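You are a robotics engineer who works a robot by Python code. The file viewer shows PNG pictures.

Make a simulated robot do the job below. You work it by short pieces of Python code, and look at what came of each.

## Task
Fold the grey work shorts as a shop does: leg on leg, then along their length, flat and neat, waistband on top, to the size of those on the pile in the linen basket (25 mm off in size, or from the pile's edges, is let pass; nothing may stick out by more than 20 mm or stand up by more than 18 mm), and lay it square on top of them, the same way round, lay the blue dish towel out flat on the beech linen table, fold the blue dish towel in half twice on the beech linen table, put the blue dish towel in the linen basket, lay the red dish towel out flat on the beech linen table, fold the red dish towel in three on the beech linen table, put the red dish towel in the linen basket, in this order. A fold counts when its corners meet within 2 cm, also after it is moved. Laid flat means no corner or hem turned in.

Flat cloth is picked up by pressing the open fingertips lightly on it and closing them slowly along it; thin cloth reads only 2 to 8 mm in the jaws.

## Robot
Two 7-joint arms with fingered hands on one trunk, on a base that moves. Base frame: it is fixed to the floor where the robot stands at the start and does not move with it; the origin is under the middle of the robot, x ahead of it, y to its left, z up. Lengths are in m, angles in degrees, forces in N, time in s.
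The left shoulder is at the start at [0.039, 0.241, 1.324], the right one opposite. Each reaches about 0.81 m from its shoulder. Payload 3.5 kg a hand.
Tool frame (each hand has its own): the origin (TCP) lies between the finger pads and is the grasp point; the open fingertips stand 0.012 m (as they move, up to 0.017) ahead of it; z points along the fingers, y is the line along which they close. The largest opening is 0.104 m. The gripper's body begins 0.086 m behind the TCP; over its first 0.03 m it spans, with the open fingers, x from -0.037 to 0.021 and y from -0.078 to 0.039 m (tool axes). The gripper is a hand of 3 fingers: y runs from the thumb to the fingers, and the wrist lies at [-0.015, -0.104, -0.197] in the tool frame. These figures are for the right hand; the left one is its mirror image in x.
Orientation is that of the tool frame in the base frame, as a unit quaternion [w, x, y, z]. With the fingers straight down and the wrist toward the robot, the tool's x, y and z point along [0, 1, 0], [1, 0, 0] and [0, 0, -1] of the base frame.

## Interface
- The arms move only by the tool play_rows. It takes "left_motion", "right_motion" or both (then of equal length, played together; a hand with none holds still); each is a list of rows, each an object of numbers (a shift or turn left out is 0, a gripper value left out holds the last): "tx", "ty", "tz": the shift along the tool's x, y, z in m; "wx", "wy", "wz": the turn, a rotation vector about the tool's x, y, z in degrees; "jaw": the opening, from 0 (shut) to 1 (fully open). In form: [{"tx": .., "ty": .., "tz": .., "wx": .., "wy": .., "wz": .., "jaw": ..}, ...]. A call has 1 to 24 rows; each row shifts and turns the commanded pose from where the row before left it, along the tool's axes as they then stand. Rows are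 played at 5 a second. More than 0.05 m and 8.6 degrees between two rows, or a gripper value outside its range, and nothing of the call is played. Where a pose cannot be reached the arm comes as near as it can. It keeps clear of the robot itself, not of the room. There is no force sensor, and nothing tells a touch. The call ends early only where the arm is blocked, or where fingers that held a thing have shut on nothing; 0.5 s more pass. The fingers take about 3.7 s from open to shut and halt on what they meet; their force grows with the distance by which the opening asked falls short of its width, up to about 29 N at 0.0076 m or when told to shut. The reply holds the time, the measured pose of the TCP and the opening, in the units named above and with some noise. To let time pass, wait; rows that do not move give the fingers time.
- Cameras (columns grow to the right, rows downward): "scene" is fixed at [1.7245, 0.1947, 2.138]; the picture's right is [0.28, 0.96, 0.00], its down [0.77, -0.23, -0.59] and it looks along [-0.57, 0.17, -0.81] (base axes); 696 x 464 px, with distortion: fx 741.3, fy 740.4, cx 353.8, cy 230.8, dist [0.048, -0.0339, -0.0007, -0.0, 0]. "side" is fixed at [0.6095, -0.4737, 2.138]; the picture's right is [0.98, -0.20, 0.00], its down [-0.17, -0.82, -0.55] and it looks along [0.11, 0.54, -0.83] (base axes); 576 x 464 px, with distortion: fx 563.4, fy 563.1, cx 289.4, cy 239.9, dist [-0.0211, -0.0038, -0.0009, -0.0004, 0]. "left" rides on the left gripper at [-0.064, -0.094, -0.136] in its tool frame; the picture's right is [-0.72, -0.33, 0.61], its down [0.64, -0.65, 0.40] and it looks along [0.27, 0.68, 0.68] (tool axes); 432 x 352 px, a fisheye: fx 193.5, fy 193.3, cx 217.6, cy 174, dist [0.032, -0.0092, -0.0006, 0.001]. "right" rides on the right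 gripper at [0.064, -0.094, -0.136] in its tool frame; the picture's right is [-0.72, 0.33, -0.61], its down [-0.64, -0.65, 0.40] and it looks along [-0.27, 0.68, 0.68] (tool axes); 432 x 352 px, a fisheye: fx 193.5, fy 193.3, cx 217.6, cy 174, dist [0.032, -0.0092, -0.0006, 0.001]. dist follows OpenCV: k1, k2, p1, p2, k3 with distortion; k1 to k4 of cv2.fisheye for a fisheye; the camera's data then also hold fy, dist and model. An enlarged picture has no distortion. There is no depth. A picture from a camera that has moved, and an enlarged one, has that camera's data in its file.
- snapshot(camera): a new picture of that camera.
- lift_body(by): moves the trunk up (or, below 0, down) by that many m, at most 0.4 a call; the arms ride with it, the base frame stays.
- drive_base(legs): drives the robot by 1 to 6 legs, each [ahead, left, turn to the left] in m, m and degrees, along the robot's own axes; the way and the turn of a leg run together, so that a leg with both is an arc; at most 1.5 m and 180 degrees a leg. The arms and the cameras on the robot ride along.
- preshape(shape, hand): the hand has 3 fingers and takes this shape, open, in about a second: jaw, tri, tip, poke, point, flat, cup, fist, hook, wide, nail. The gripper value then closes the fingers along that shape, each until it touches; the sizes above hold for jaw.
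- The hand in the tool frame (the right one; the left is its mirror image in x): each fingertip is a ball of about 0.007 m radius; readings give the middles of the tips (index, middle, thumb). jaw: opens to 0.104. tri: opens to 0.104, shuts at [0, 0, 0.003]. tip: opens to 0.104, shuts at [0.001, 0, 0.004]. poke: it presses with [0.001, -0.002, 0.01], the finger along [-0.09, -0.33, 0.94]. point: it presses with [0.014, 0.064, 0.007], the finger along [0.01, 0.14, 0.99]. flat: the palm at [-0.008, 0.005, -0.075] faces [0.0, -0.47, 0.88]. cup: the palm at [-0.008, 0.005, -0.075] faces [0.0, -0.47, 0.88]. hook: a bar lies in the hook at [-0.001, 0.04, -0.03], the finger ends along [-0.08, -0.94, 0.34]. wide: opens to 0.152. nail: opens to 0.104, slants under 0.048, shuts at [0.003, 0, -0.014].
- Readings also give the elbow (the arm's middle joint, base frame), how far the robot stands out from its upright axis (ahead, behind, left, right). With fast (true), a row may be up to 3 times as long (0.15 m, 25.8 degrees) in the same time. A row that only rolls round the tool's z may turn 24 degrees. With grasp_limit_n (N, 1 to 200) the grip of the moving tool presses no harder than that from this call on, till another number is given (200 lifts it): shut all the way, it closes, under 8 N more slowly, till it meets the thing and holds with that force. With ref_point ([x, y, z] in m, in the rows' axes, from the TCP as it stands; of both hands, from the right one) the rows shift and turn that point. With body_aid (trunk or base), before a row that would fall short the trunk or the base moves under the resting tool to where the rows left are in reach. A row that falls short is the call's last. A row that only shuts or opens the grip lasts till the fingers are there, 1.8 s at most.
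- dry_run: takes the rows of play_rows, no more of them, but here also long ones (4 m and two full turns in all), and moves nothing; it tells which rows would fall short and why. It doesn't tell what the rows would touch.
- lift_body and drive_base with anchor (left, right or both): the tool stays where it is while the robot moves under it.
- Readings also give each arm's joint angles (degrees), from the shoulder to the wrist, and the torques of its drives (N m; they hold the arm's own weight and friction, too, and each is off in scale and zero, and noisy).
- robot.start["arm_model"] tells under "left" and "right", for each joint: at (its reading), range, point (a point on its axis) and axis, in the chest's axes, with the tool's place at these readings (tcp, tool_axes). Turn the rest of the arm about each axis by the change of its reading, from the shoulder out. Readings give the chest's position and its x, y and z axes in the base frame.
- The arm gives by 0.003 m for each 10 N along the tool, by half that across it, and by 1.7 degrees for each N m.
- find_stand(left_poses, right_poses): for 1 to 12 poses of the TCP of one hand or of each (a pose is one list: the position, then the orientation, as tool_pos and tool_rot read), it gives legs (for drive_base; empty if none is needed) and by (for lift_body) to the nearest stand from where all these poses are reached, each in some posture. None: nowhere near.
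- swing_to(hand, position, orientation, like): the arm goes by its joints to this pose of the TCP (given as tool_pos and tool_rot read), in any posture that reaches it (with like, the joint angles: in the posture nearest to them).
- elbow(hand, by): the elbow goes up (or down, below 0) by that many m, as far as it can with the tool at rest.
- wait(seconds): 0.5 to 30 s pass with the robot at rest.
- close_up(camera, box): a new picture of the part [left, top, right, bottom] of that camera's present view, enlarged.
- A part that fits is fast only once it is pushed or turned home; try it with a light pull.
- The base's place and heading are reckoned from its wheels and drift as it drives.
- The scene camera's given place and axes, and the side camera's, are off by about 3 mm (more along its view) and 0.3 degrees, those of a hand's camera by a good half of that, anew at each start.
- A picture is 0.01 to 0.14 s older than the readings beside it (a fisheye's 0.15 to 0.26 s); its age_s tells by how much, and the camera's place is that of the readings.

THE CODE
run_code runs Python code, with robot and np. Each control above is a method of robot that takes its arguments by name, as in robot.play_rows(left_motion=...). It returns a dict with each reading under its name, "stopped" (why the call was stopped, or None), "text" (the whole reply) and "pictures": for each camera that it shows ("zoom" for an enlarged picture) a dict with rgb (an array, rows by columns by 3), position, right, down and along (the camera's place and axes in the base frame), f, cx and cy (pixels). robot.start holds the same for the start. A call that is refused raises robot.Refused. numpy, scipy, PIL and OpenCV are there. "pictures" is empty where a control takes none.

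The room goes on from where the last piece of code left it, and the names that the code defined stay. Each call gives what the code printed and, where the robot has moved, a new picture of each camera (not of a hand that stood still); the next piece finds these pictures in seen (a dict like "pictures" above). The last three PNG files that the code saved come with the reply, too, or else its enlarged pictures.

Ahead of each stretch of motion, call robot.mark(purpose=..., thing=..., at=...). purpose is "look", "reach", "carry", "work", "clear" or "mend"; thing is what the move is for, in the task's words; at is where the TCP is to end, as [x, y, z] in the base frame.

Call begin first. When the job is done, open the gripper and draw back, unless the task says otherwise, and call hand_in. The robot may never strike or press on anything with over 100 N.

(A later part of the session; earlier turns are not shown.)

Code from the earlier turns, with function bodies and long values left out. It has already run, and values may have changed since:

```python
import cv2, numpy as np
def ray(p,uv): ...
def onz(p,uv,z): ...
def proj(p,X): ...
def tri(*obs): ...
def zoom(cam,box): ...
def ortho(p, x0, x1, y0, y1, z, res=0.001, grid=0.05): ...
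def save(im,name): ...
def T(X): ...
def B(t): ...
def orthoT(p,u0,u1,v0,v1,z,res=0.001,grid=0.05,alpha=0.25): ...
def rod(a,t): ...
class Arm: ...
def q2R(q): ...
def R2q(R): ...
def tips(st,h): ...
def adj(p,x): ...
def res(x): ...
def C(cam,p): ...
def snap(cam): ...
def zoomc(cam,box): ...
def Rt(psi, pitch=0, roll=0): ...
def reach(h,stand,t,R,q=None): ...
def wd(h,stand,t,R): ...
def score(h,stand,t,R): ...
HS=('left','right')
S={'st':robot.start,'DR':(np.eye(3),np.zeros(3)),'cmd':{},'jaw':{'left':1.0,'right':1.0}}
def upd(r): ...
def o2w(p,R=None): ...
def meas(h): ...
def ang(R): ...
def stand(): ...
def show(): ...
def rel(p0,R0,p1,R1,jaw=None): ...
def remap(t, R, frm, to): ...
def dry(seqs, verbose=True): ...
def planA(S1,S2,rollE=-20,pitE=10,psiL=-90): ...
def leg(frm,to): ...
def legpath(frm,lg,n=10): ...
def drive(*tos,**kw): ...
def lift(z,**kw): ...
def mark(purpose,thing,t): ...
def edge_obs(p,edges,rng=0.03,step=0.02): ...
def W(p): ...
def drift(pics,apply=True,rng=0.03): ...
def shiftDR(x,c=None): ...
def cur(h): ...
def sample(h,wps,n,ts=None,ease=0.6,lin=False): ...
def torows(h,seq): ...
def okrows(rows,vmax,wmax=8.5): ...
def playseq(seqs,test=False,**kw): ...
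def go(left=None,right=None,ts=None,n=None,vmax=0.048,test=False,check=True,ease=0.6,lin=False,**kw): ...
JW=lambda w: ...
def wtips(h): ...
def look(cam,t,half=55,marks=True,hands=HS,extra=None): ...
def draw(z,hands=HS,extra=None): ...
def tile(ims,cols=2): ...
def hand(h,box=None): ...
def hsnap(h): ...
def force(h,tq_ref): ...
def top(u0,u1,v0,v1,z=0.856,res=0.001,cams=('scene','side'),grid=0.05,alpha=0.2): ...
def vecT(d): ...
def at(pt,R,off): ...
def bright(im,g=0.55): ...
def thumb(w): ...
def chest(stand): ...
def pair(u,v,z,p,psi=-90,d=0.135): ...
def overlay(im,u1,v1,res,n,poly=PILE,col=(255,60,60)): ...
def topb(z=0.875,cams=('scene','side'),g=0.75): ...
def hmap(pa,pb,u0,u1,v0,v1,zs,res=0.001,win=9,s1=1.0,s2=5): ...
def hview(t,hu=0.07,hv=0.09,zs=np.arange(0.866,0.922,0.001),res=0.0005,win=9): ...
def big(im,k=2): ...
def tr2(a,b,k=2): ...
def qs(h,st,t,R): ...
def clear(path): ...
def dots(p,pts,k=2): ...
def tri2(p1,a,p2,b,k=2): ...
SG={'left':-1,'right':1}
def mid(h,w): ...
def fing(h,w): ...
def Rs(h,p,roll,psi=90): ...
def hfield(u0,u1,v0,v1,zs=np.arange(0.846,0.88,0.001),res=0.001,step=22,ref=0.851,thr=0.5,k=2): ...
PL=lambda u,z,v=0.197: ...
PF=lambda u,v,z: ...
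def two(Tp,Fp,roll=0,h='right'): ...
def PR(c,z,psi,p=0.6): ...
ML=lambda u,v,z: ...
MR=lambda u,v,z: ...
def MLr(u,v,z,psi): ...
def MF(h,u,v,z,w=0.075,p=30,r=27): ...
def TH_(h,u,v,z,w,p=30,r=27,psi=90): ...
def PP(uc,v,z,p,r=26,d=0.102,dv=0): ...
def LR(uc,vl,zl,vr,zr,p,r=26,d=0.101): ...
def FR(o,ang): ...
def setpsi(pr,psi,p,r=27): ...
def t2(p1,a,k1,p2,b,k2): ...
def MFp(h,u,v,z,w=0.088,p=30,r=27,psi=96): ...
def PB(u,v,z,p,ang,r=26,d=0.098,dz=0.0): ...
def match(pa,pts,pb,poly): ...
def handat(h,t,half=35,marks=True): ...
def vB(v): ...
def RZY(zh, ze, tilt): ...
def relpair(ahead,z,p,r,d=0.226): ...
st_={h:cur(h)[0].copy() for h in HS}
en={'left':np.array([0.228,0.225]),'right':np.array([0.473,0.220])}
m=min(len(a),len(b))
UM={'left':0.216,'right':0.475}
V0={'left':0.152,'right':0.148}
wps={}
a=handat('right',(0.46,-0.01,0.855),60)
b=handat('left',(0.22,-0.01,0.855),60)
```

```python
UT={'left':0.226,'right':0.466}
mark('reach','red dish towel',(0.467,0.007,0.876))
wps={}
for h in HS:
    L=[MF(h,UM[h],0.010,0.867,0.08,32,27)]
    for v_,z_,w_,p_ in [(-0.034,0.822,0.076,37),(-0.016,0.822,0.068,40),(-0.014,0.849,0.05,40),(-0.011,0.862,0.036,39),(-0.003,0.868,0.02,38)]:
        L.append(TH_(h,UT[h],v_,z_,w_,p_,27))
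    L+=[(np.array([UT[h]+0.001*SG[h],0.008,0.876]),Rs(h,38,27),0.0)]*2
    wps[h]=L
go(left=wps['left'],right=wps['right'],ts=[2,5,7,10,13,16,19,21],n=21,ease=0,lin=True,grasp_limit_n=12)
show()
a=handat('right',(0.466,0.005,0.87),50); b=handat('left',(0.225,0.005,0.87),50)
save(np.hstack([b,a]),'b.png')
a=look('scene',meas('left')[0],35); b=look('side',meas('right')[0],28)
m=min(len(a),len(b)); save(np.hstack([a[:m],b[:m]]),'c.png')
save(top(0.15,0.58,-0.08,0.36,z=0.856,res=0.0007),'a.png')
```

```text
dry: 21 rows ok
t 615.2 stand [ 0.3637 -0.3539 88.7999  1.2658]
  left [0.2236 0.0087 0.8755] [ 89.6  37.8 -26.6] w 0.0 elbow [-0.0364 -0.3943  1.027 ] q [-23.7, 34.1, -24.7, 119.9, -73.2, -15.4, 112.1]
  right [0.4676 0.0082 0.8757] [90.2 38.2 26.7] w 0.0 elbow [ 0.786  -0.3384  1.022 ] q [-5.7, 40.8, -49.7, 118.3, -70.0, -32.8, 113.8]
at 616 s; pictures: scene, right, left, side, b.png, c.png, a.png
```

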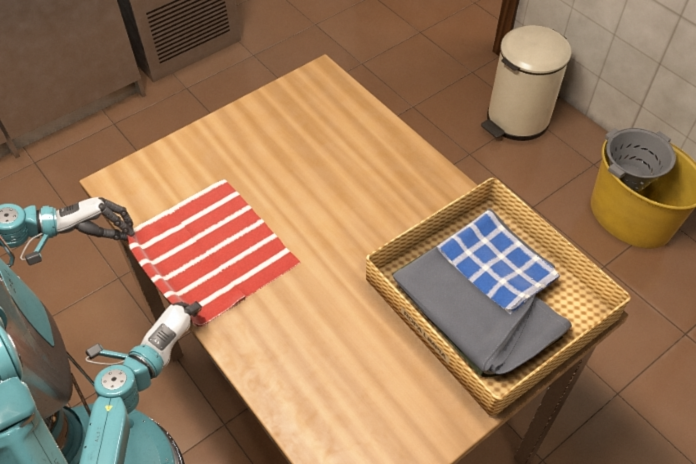

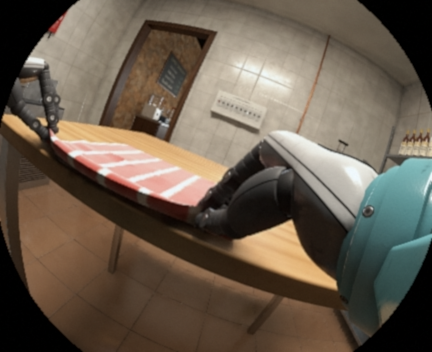

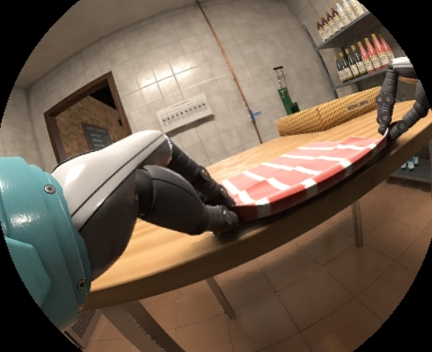

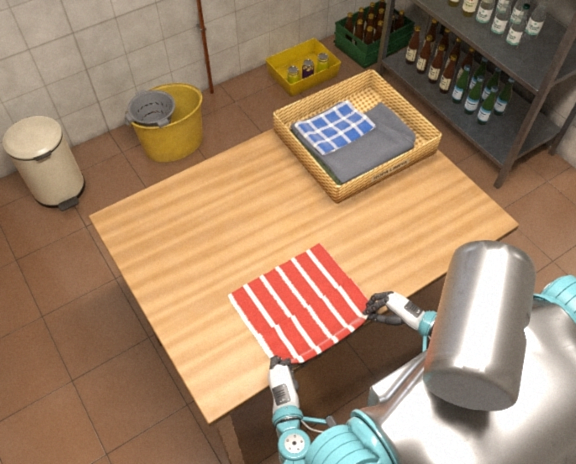

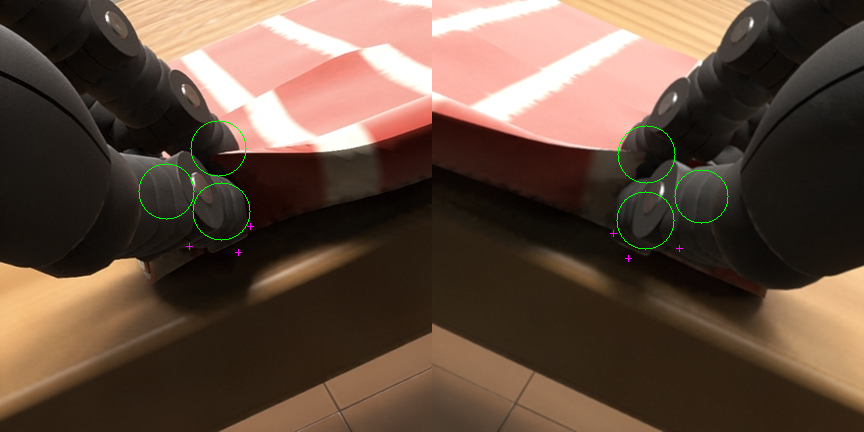

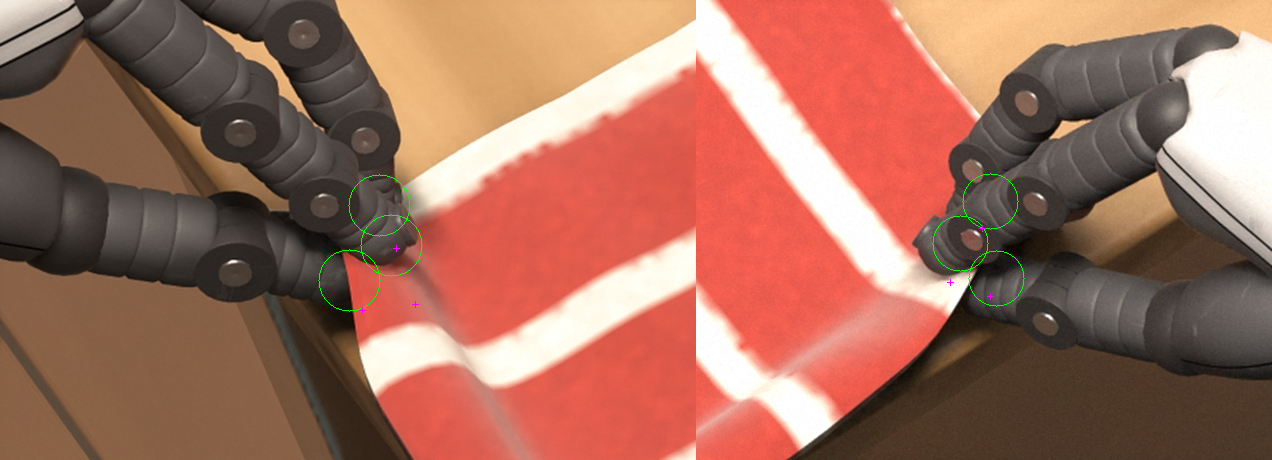

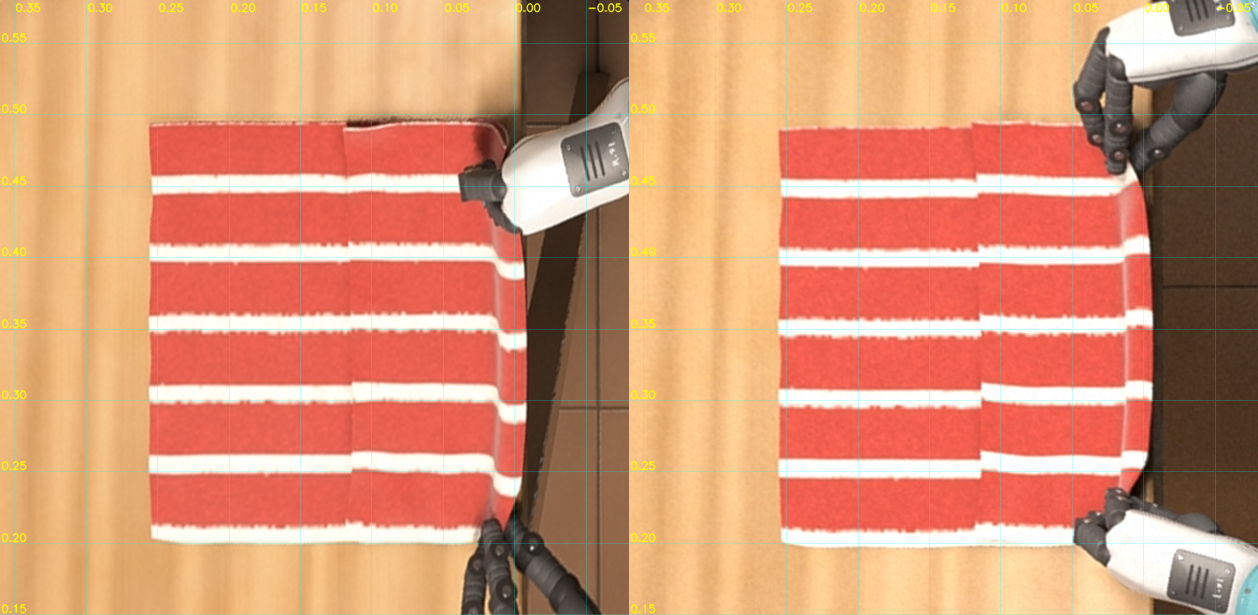

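```python
mark('work','red dish towel',(0.468,0.235,0.879))
UH={'left':0.2235,'right':0.4685}
wps={h:[(np.array([UH[h],v_,z_]),Rs(h,p_,r_),0.0) for v_,z_,p_,r_ in ((0.042,0.912,36,26),(0.082,0.950,27,24),(0.115,0.974,16,22))] for h in HS}
go(left=wps['left'],right=wps['right'],n=10,ease=0.8)
show()
a=look('scene',(0.47,0.13,0.89),55); b=look('side',(0.22,0.13,0.89),55)
m=min(len(a),len(b)); save(np.hstack([a[:m],b[:m]]),'c.png')
save(top(0.15,0.58,0.0,0.36,z=0.856,res=0.0007),'a.png')
```

```text
dry: 10 rows ok
t 618.1 stand [ 0.3637 -0.3539 88.7999  1.2663]
  left [0.2226 0.1149 0.9731] [ 89.8  15.8 -21.9] w 0.0 elbow [-0.0942 -0.1923  1.084 ] q [28.5, 51.0, -46.3, 128.6, 13.9, -56.9, 72.9]
  right [0.4685 0.1148 0.974 ] [90.2 16.2 21.8] w 0.0 elbow [ 0.7946 -0.1736  1.07  ] q [36.6, 42.5, -55.6, 125.9, 10.1, -62.0, 74.8]
at 618 s; pictures: scene, right, left, side, c.png, a.png
```

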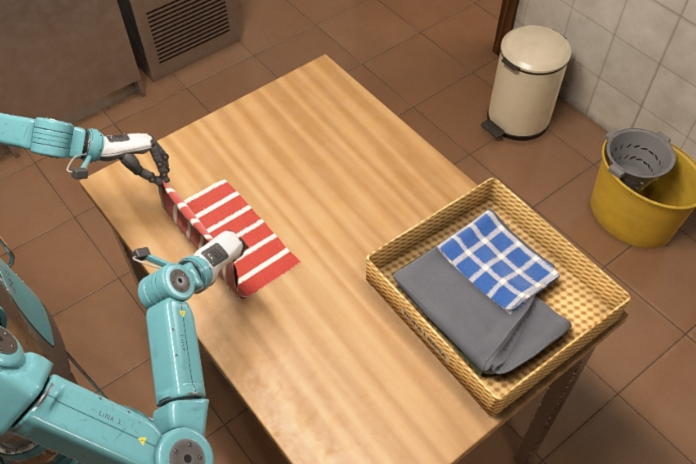

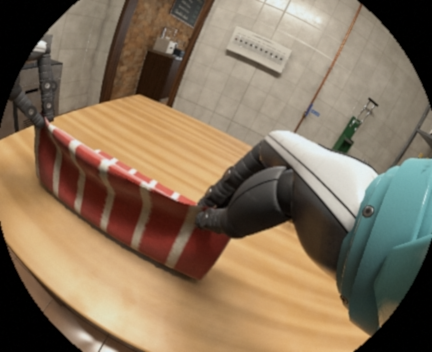

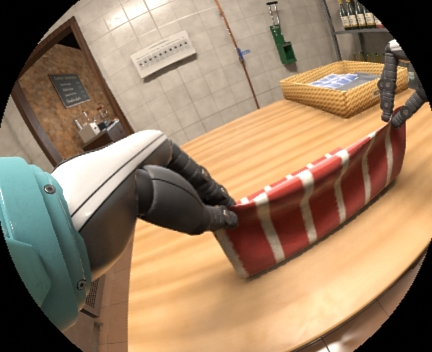

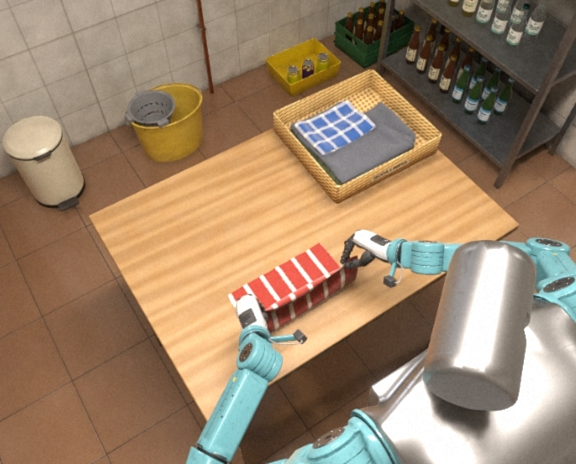

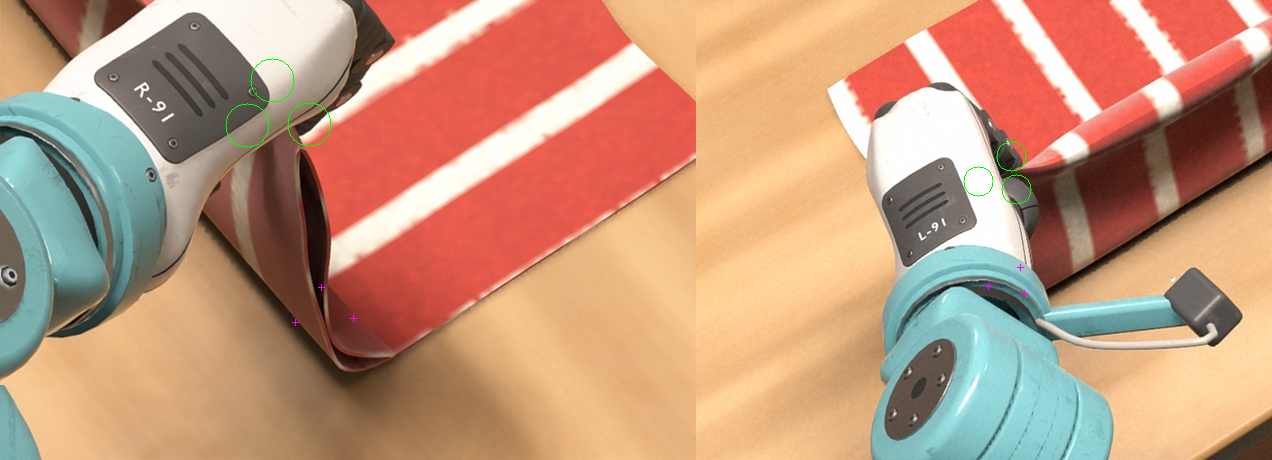

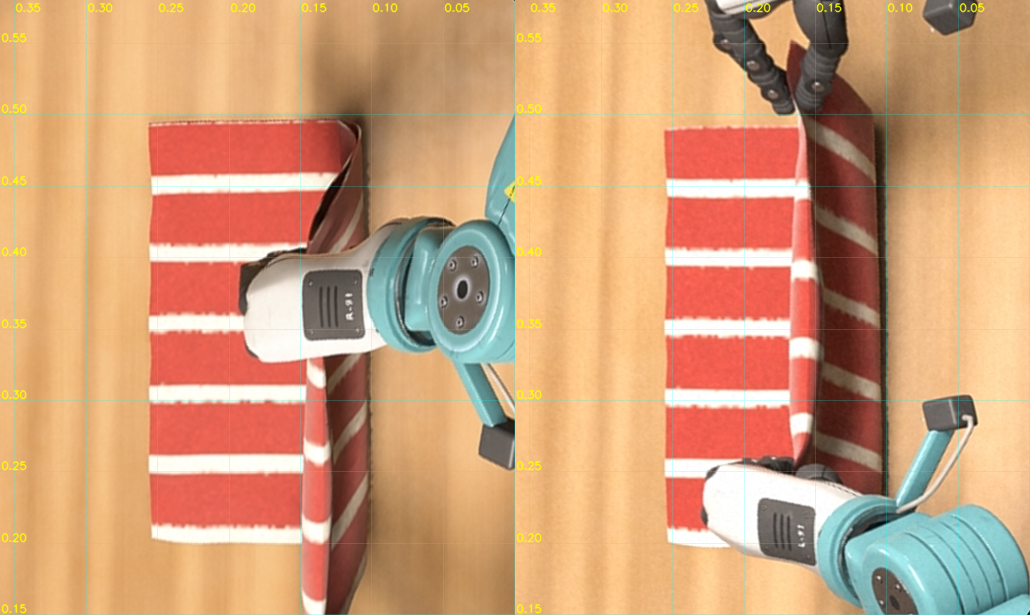

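```python
wps={h:[(np.array([UH[h],v_,z_]),Rs(h,p_,r_),0.0) for v_,z_,p_,r_ in ((0.124,0.988,12,21),(0.146,0.980,9,20),(0.172,0.953,7,18))] for h in HS}
go(left=wps['left'],right=wps['right'],ts=[3,5,8],n=8,ease=0.7)
show()
a=look('scene',(0.48,0.14,0.88),40); b=look('side',(0.21,0.14,0.88),40)
m=min(len(a),len(b)); save(np.hstack([a[:m],b[:m]]),'c.png')
save(top(0.15,0.58,0.0,0.36,z=0.856,res=0.0007),'a.png')
```

```text
dry: 8 rows ok
t 620.5 stand [ 0.3637 -0.3539 88.7999  1.2661]
  left [0.2222 0.1723 0.9517] [ 89.9   6.9 -17.8] w 0.0 elbow [-0.0611 -0.1372  1.0871] q [41.9, 43.0, -50.7, 111.6, 28.0, -61.6, 63.0]
  right [0.4689 0.1725 0.9529] [90.1  7.2 17.9] w 0.0 elbow [ 0.7639 -0.1235  1.083 ] q [47.6, 35.0, -57.5, 108.1, 24.7, -63.9, 66.2]
at 621 s; pictures: scene, right, left, side, c.png, a.png
```

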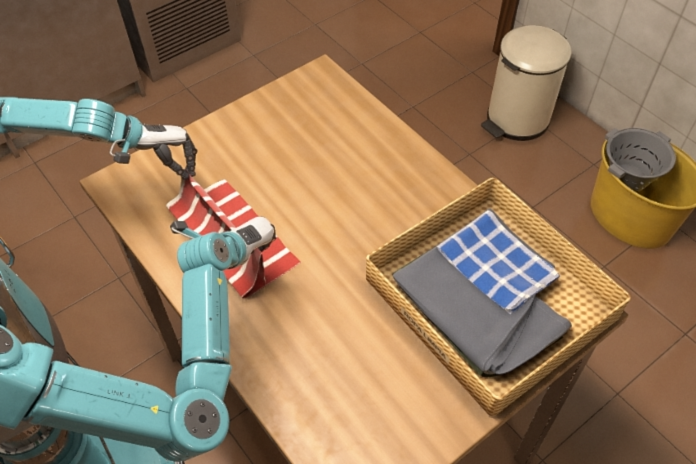

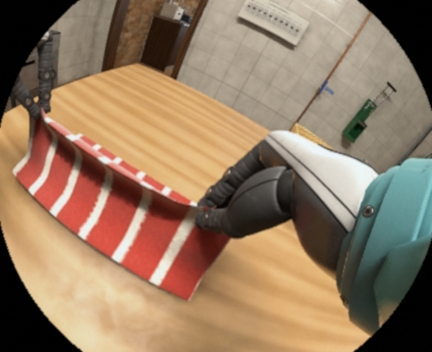

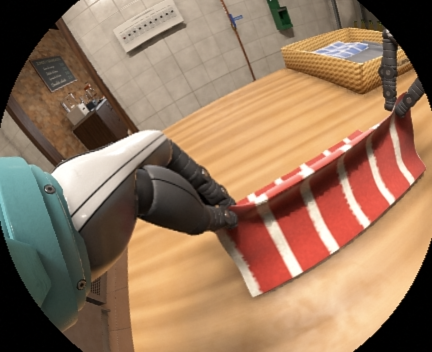

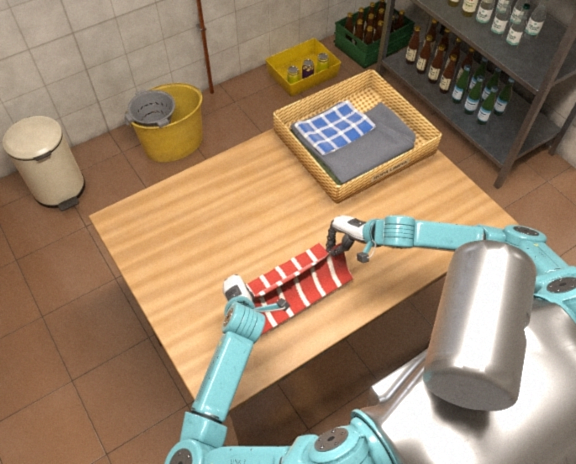

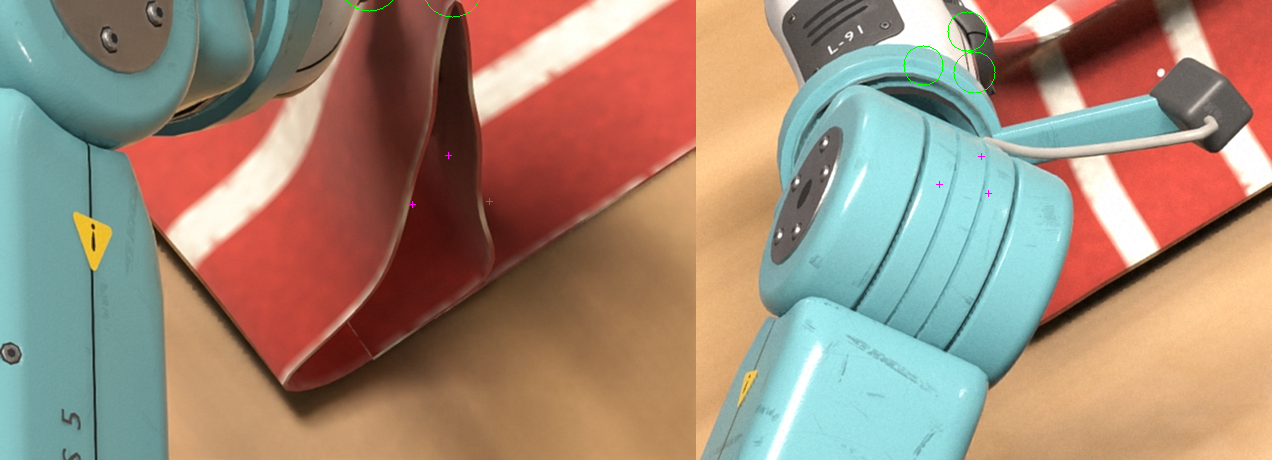

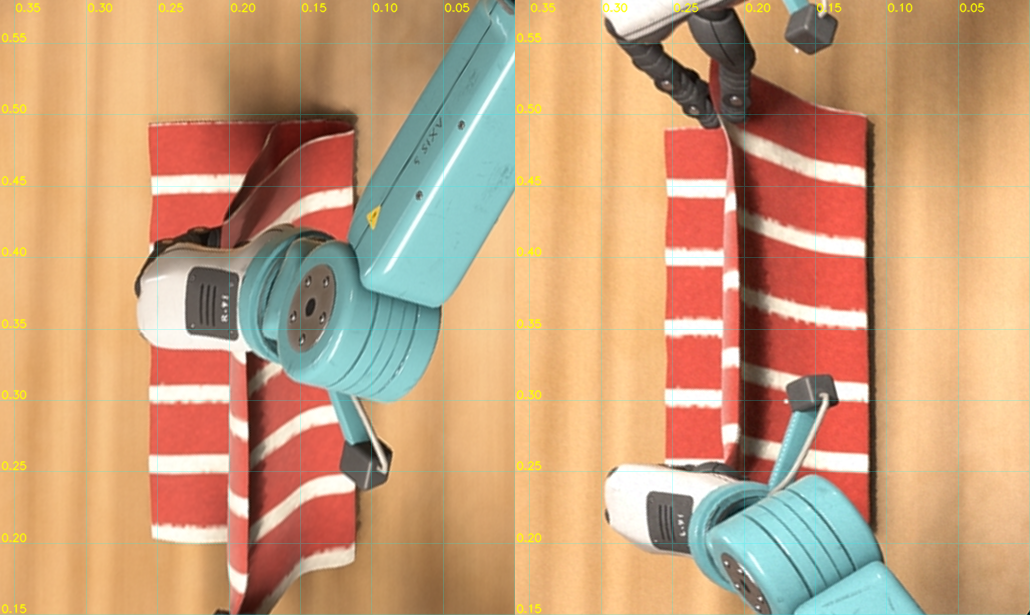

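```python
wps={h:[(np.array([UH[h]+0.001,v_,z_]),Rs(h,p_,r_),0.0) for v_,z_,p_,r_ in ((0.203,0.918,5,16),(0.232,0.881,3,14))] for h in HS}
go(left=wps['left'],right=wps['right'],n=8,ease=0.8)
show()
a=look('scene',(0.48,0.18,0.87),50); b=look('scene',(0.22,0.18,0.87),45)
m=min(len(a),len(b)); save(np.hstack([a[:m],b[:m]]),'c.png')
save(top(0.15,0.58,0.04,0.34,z=0.858,res=0.0006),'a.png')
```

```text
dry: 8 rows ok
t 622.8 stand [ 0.3638 -0.3538 88.7999  1.2661]
  left [0.224  0.2326 0.8798] [ 89.7   2.9 -14. ] w 0.0 elbow [-0.009  -0.1029  1.075 ] q [46.8, 31.6, -54.8, 85.6, 29.8, -53.8, 52.8]
  right [0.4702 0.2324 0.8807] [89.6  2.9 13.9] w 0.0 elbow [ 0.7128 -0.0947  1.078 ] q [51.1, 24.4, -60.4, 81.3, 27.3, -54.7, 56.8]
at 623 s; pictures: scene, right, left, side, c.png, a.png
```

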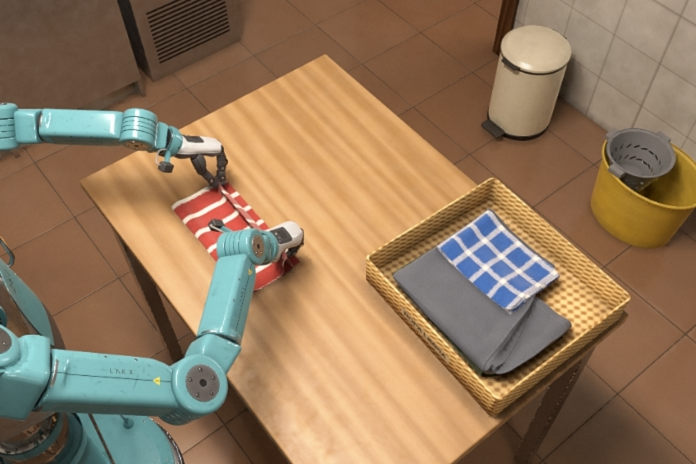

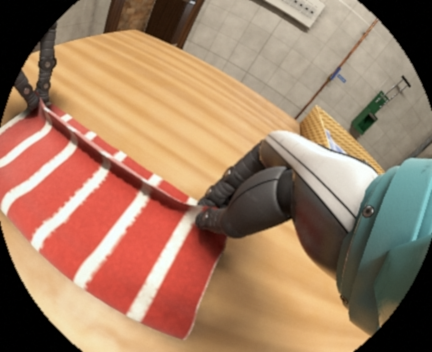

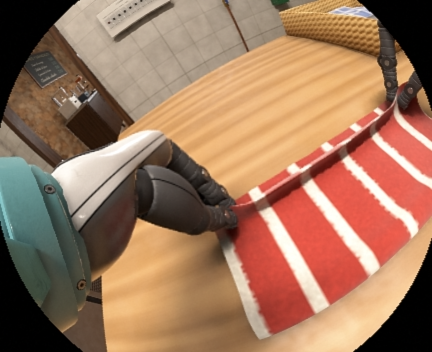

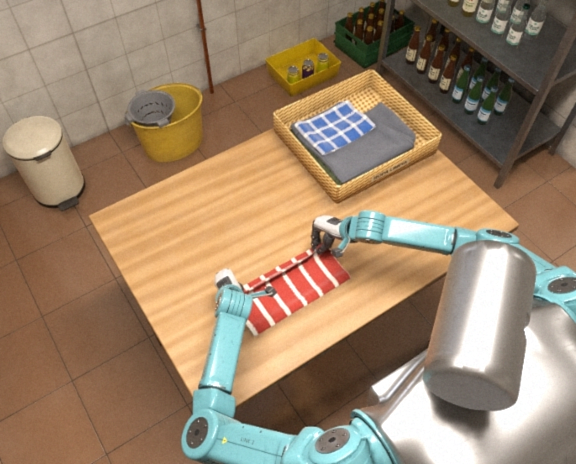

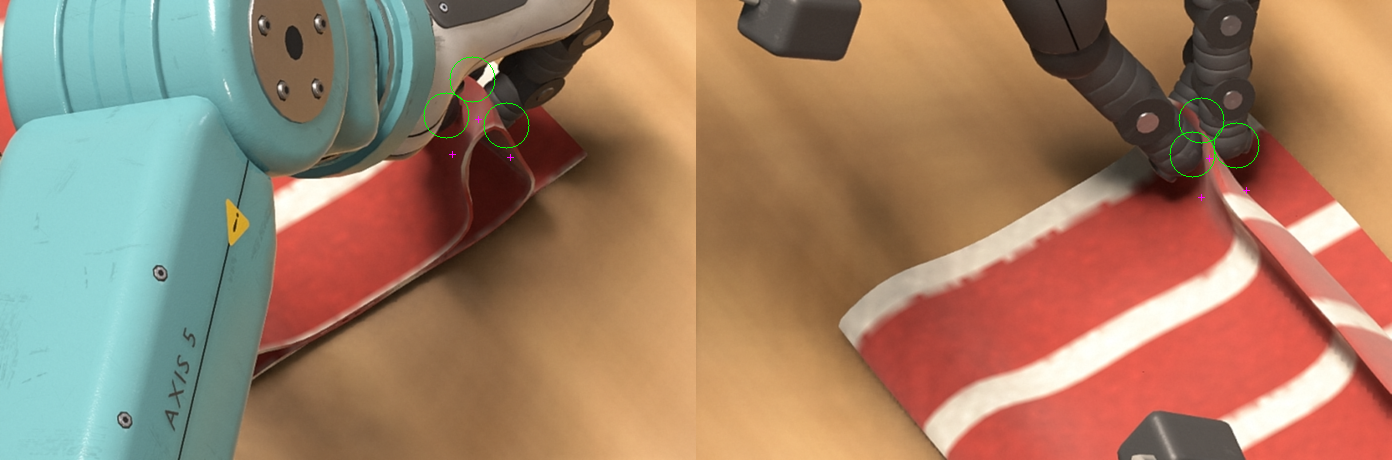

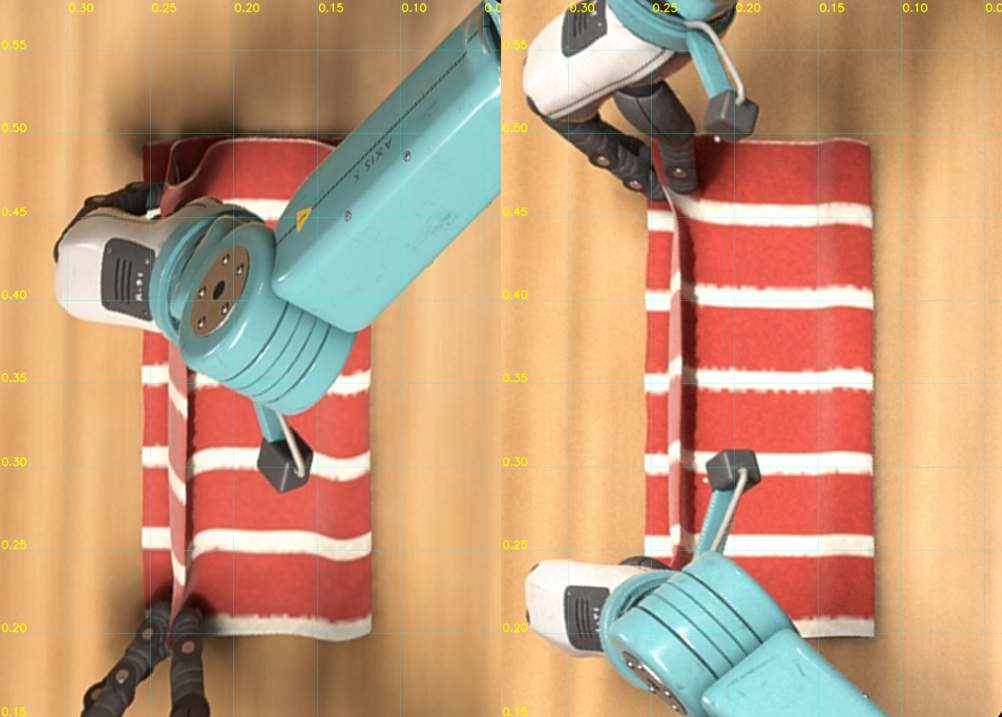

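```python
mark('clear','red dish towel',(0.47,0.25,0.93))
wps={}
for h in HS:
    t,R=cur(h); th=t+vecT(R@np.array(thumb(0.003))); print(th)
    L=[]
    for dv,z_,w_,p_,r_ in ((0.002,th[2]-0.001,0.014,5,14),(0.005,0.875,0.03,13,15),(0.011,0.873,0.048,21,17),(0.019,0.871,0.06,25,18),(0.012,0.90,0.068,20,20)):
        L.append(TH_(h,th[0],th[1]+dv,z_,w_,p_,r_))
    wps[h]=L
go(left=wps['left'],right=wps['right'],ts=[3,6,9,12,15],n=15,ease=0,lin=True)
show()
save(top(0.15,0.58,0.04,0.34,z=0.858,res=0.0006),'a.png')
a=look('scene',(0.48,0.18,0.87),50); b=look('scene',(0.22,0.18,0.87),45)
m=min(len(a),len(b)); save(np.hstack([a[:m],b[:m]]),'c.png')
```

```text
[0.2252 0.2237 0.8776]
[0.4688 0.2237 0.8776]
dry: 15 rows ok
t 626.2 stand [ 0.3637 -0.3539 88.7999  1.2658]
  left [0.2232 0.274  0.9154] [ 89.8  20.  -20. ] w 0.0655 elbow [-0.0176 -0.1151  1.069 ] q [43.6, 33.3, -52.1, 85.4, 17.6, -35.5, 58.9]
  right [0.4708 0.2737 0.9159] [89.6 20.2 19.9] w 0.0671 elbow [ 0.7217 -0.1076  1.069 ] q [47.9, 26.2, -57.7, 81.8, 12.7, -37.5, 64.0]
at 626 s; pictures: scene, right, left, side, a.png, c.png
```

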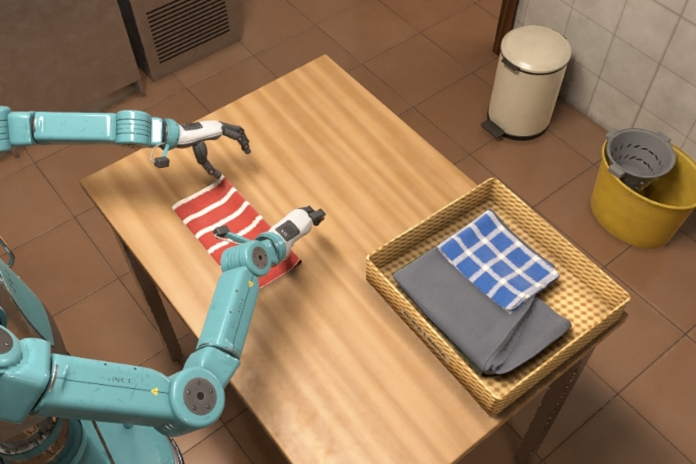

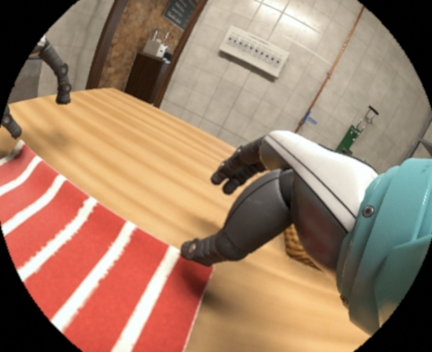

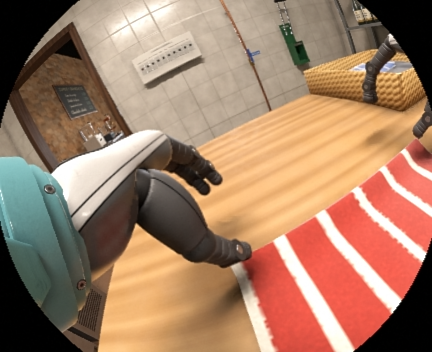

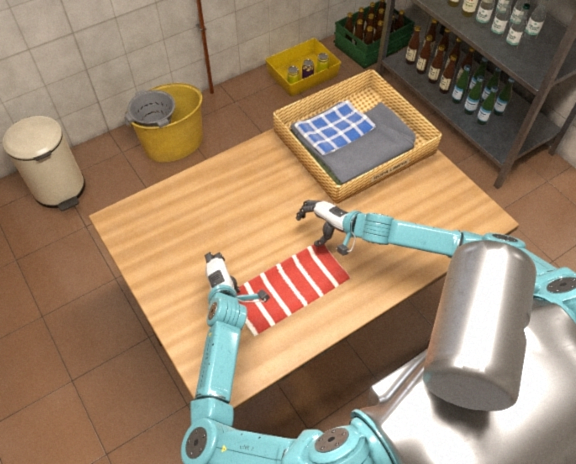

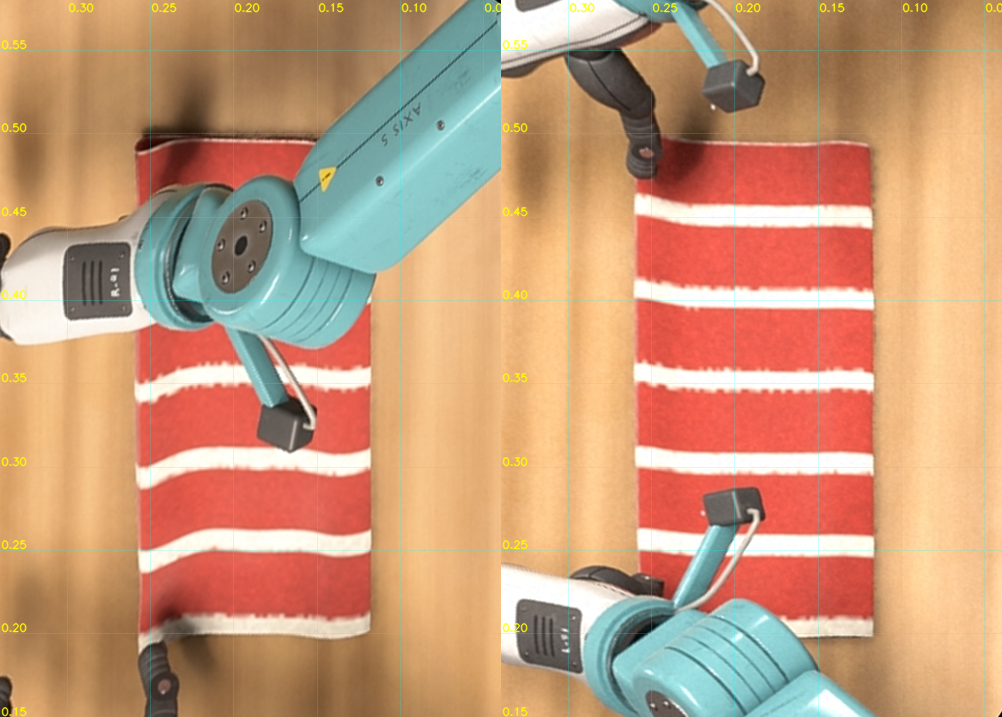

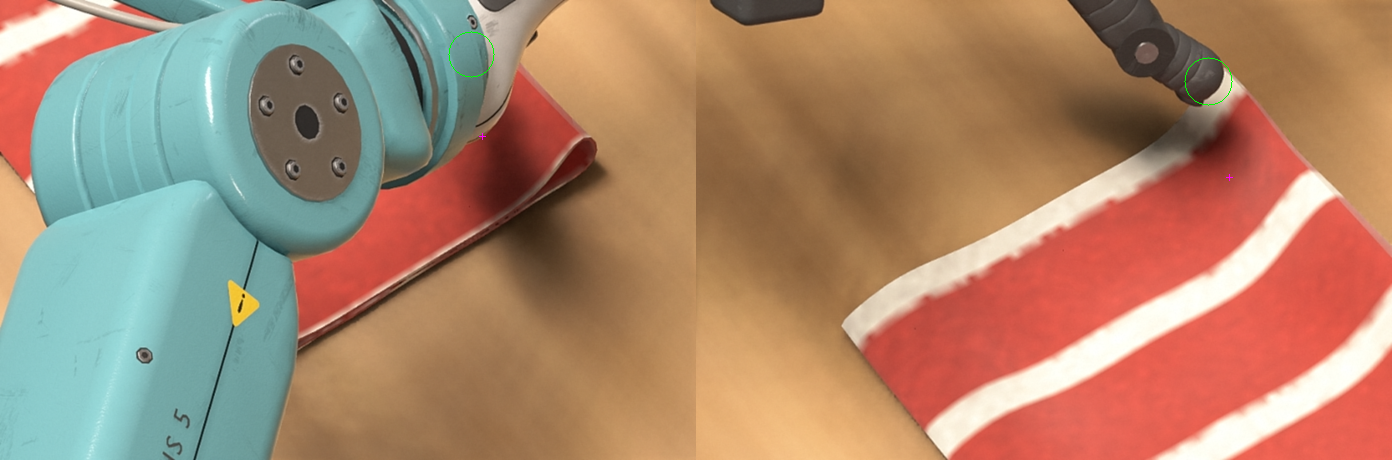

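```python
a=look('scene',(0.495,0.245,0.862),20,marks=False); zA=S['zscene']
b=handat('right',(0.49,0.25,0.865),25,marks=False); zR=S['zright']
c=handat('left',(0.21,0.25,0.865),25,marks=False); zL=S['zleft']
save(np.hstack([a[:432],b,c]),'a.png')
save(hfield(0.18,0.52,0.09,0.29,zs=np.arange(0.848,0.885,0.001),step=16,k=3),'b.png')
```

```text
at 626 s; pictures: a.png, b.png
```

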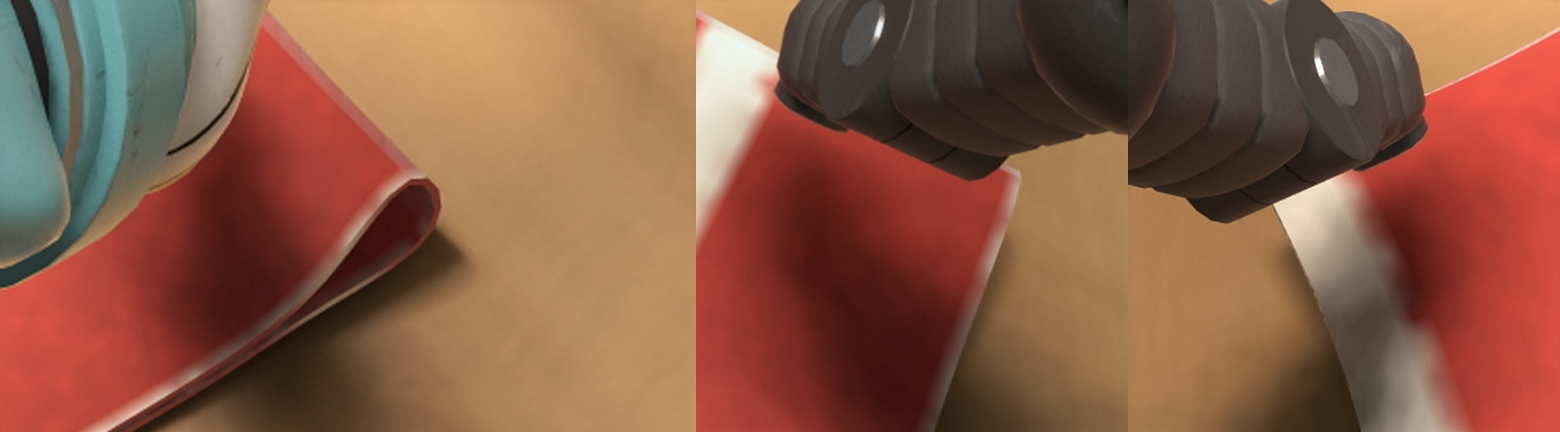

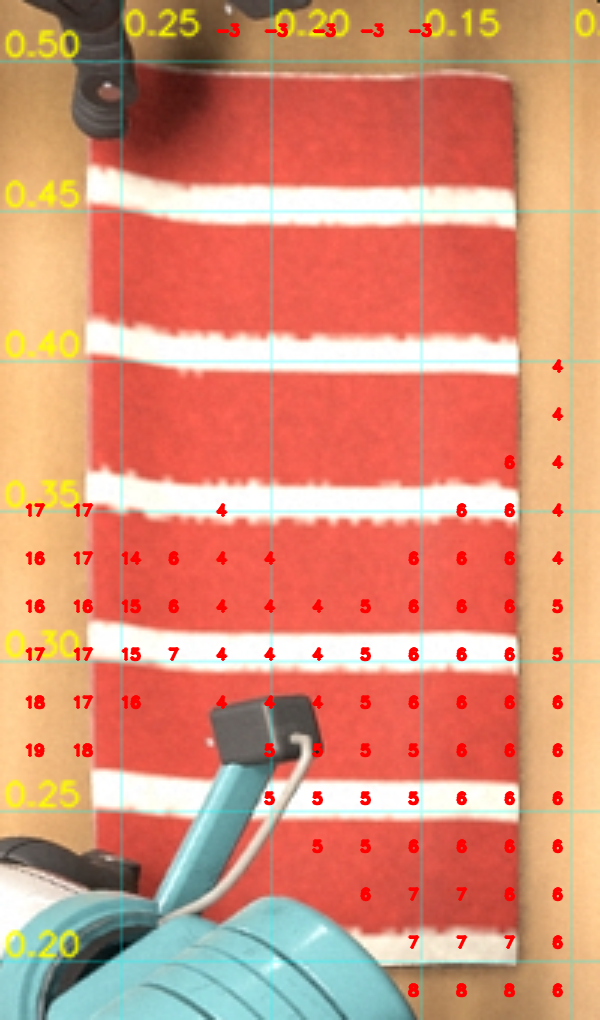

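```python
mark('work','red dish towel',(0.48,0.285,0.878))
UP={'left':0.215,'right':0.480}
wps={h:[TH_(h,UP[h],0.245,0.884,0.068,18,20),TH_(h,UP[h],0.248,0.8605,0.068,18,20),TH_(h,UP[h],0.248,0.8605,0.068,18,20),TH_(h,UP[h],0.247,0.875,0.068,17,20),TH_(h,UP[h]-0.004*SG[h],0.20,0.905,0.072,10,23)] for h in HS}
go(left=wps['left'],right=wps['right'],ts=[2,5,9,11,14],n=14,ease=0,lin=True)
show()
a=look('scene',(0.495,0.245,0.862),20,marks=False); zA=S['zscene']; b=look('scene',(0.22,0.22,0.862),40,marks=False)
m=min(len(a),len(b)); save(np.hstack([a[:m],b[:m]]),'a.png')
save(hfield(0.18,0.52,0.09,0.29,zs=np.arange(0.848,0.885,0.001),step=16,k=3),'b.png')
save(top(0.15,0.58,0.04,0.34,z=0.858,res=0.0006),'c.png')
```

```text
dry: 14 rows ok
t 629.5 stand [ 0.3637 -0.3539 88.7999  1.2657]
  left [0.2165 0.2421 0.9138] [ 90.1   9.8 -22.8] w 0.071 elbow [-0.0404 -0.1149  1.089 ] q [46.9, 38.7, -55.9, 89.9, 32.9, -41.5, 57.4]
  right [0.4784 0.2419 0.9147] [90.1 10.2 23.1] w 0.0718 elbow [ 0.7476 -0.1076  1.087 ] q [51.0, 31.7, -61.2, 86.7, 29.2, -42.5, 61.2]
at 629 s; pictures: scene, right, left, side, a.png, b.png, c.png
```

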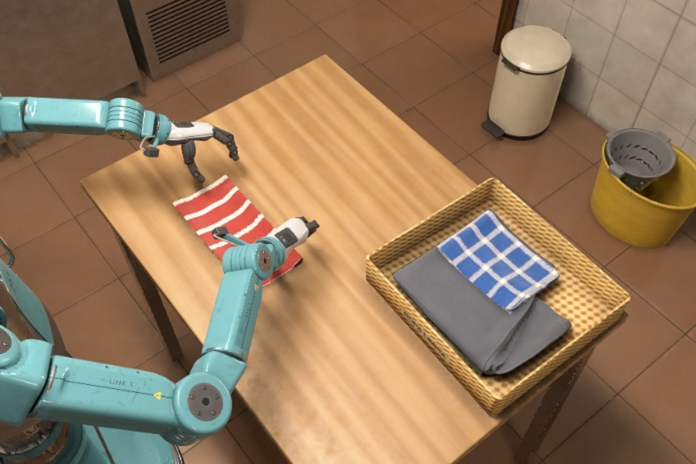

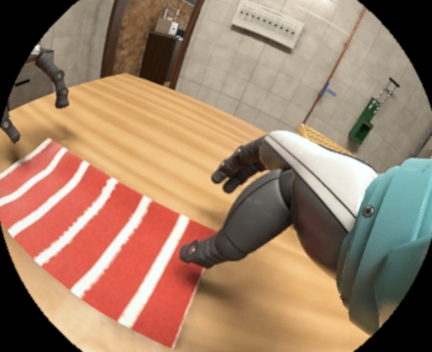

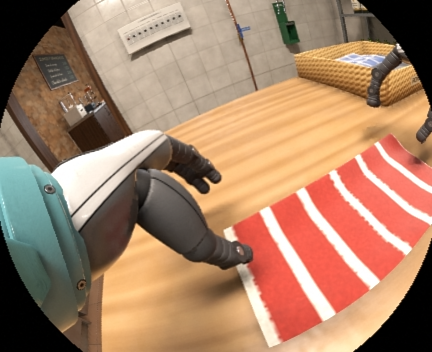

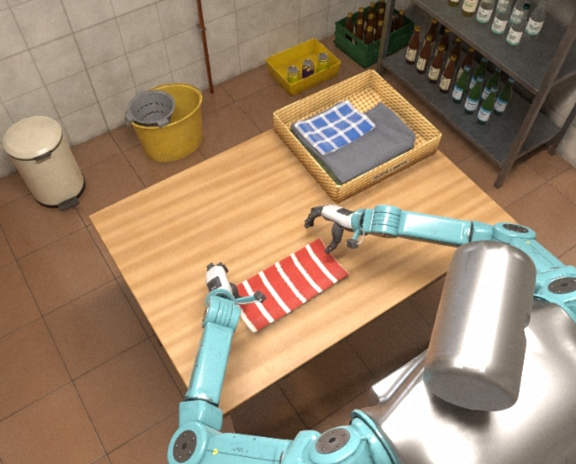

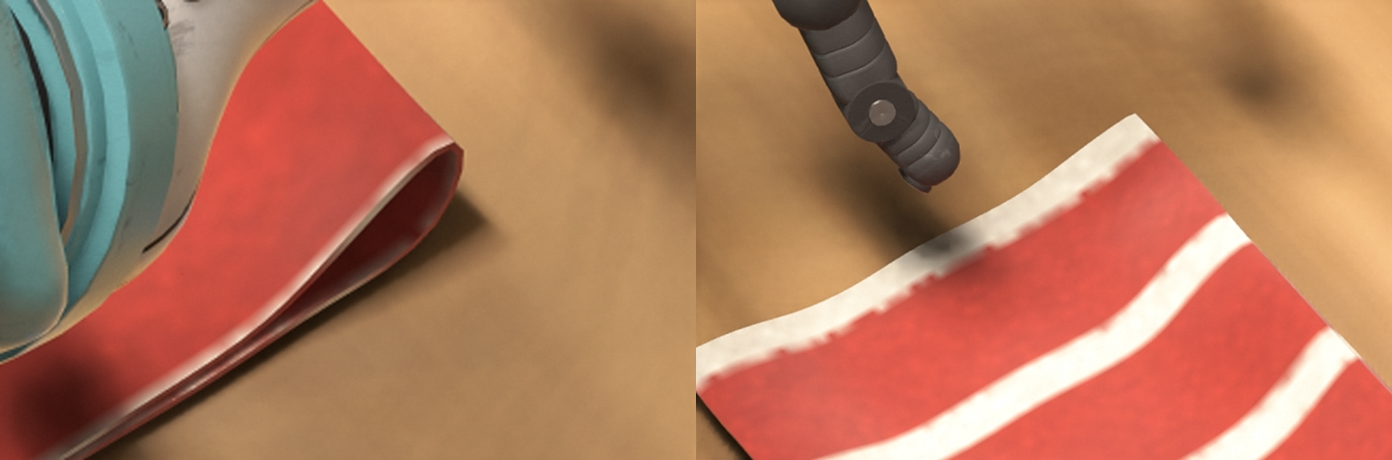

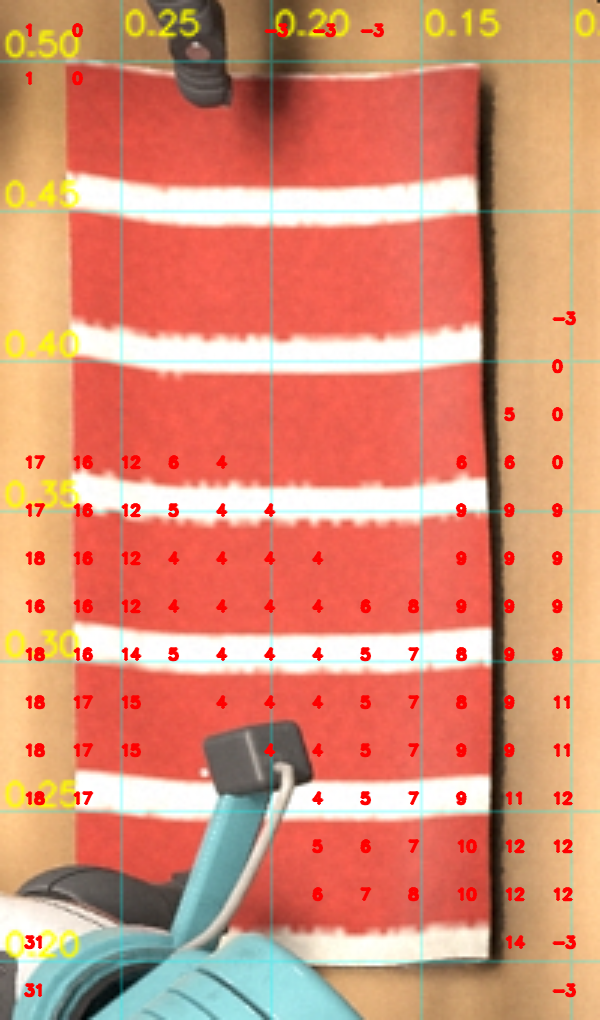

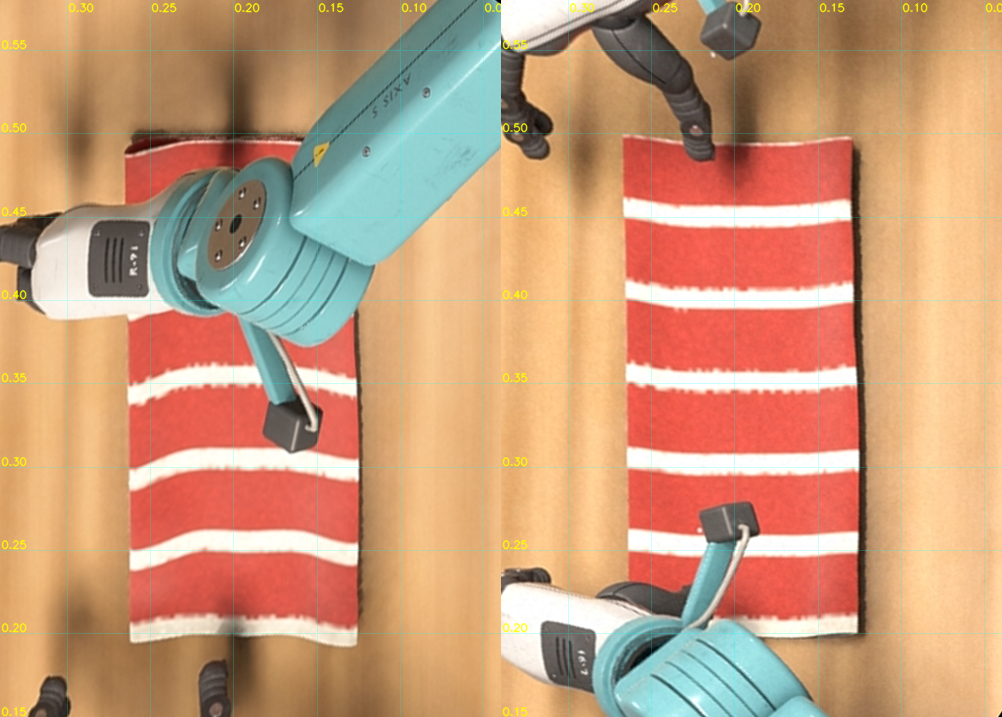

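```python
UM={'left':0.225,'right':0.467}
mark('reach','red dish towel',(0.46,0.125,0.90))
wps={h:[MF(h,UM[h],0.17,0.895,0.075,0,25)] for h in HS}
go(left=wps['left'],right=wps['right'],n=6,ease=0.9)
show()
a=look('scene',(0.495,0.19,0.86),42,marks=False); zA=S['zscene']
save(cv2.resize(a,None,fx=2,fy=2,interpolation=cv2.INTER_CUBIC),'a.png')
b=look('side',(0.48,0.19,0.86),32,marks=False); zS=S['zside']
c=look('side',(0.2,0.19,0.86),32,marks=False); zS2=S['zside']
save(np.hstack([b,c]),'b.png')
l=W(hsnap('left')); r=W(hsnap('right'))
save(np.hstack([cv2.resize(l['rgb'],None,fx=2,fy=2,interpolation=cv2.INTER_CUBIC),cv2.resize(r['rgb'],None,fx=2,fy=2,interpolation=cv2.INTER_CUBIC)]),'c.png')
```

```text
dry: 6 rows ok
t 631.3 stand [ 0.3638 -0.3538 88.7999  1.2664]
  left [0.2316 0.1261 0.9017] [ 90.   -0.  -24.8] w 0.0737 elbow [-0.0772 -0.1607  1.085 ] q [37.0, 47.1, -55.4, 112.2, 30.7, -52.7, 69.7]
  right [0.4598 0.1259 0.9024] [89.9  0.  25. ] w 0.0745 elbow [ 0.7788 -0.1485  1.075 ] q [42.5, 38.9, -61.4, 109.1, 27.8, -55.9, 72.1]
at 631 s; pictures: scene, right, left, side, a.png, b.png, c.png
```

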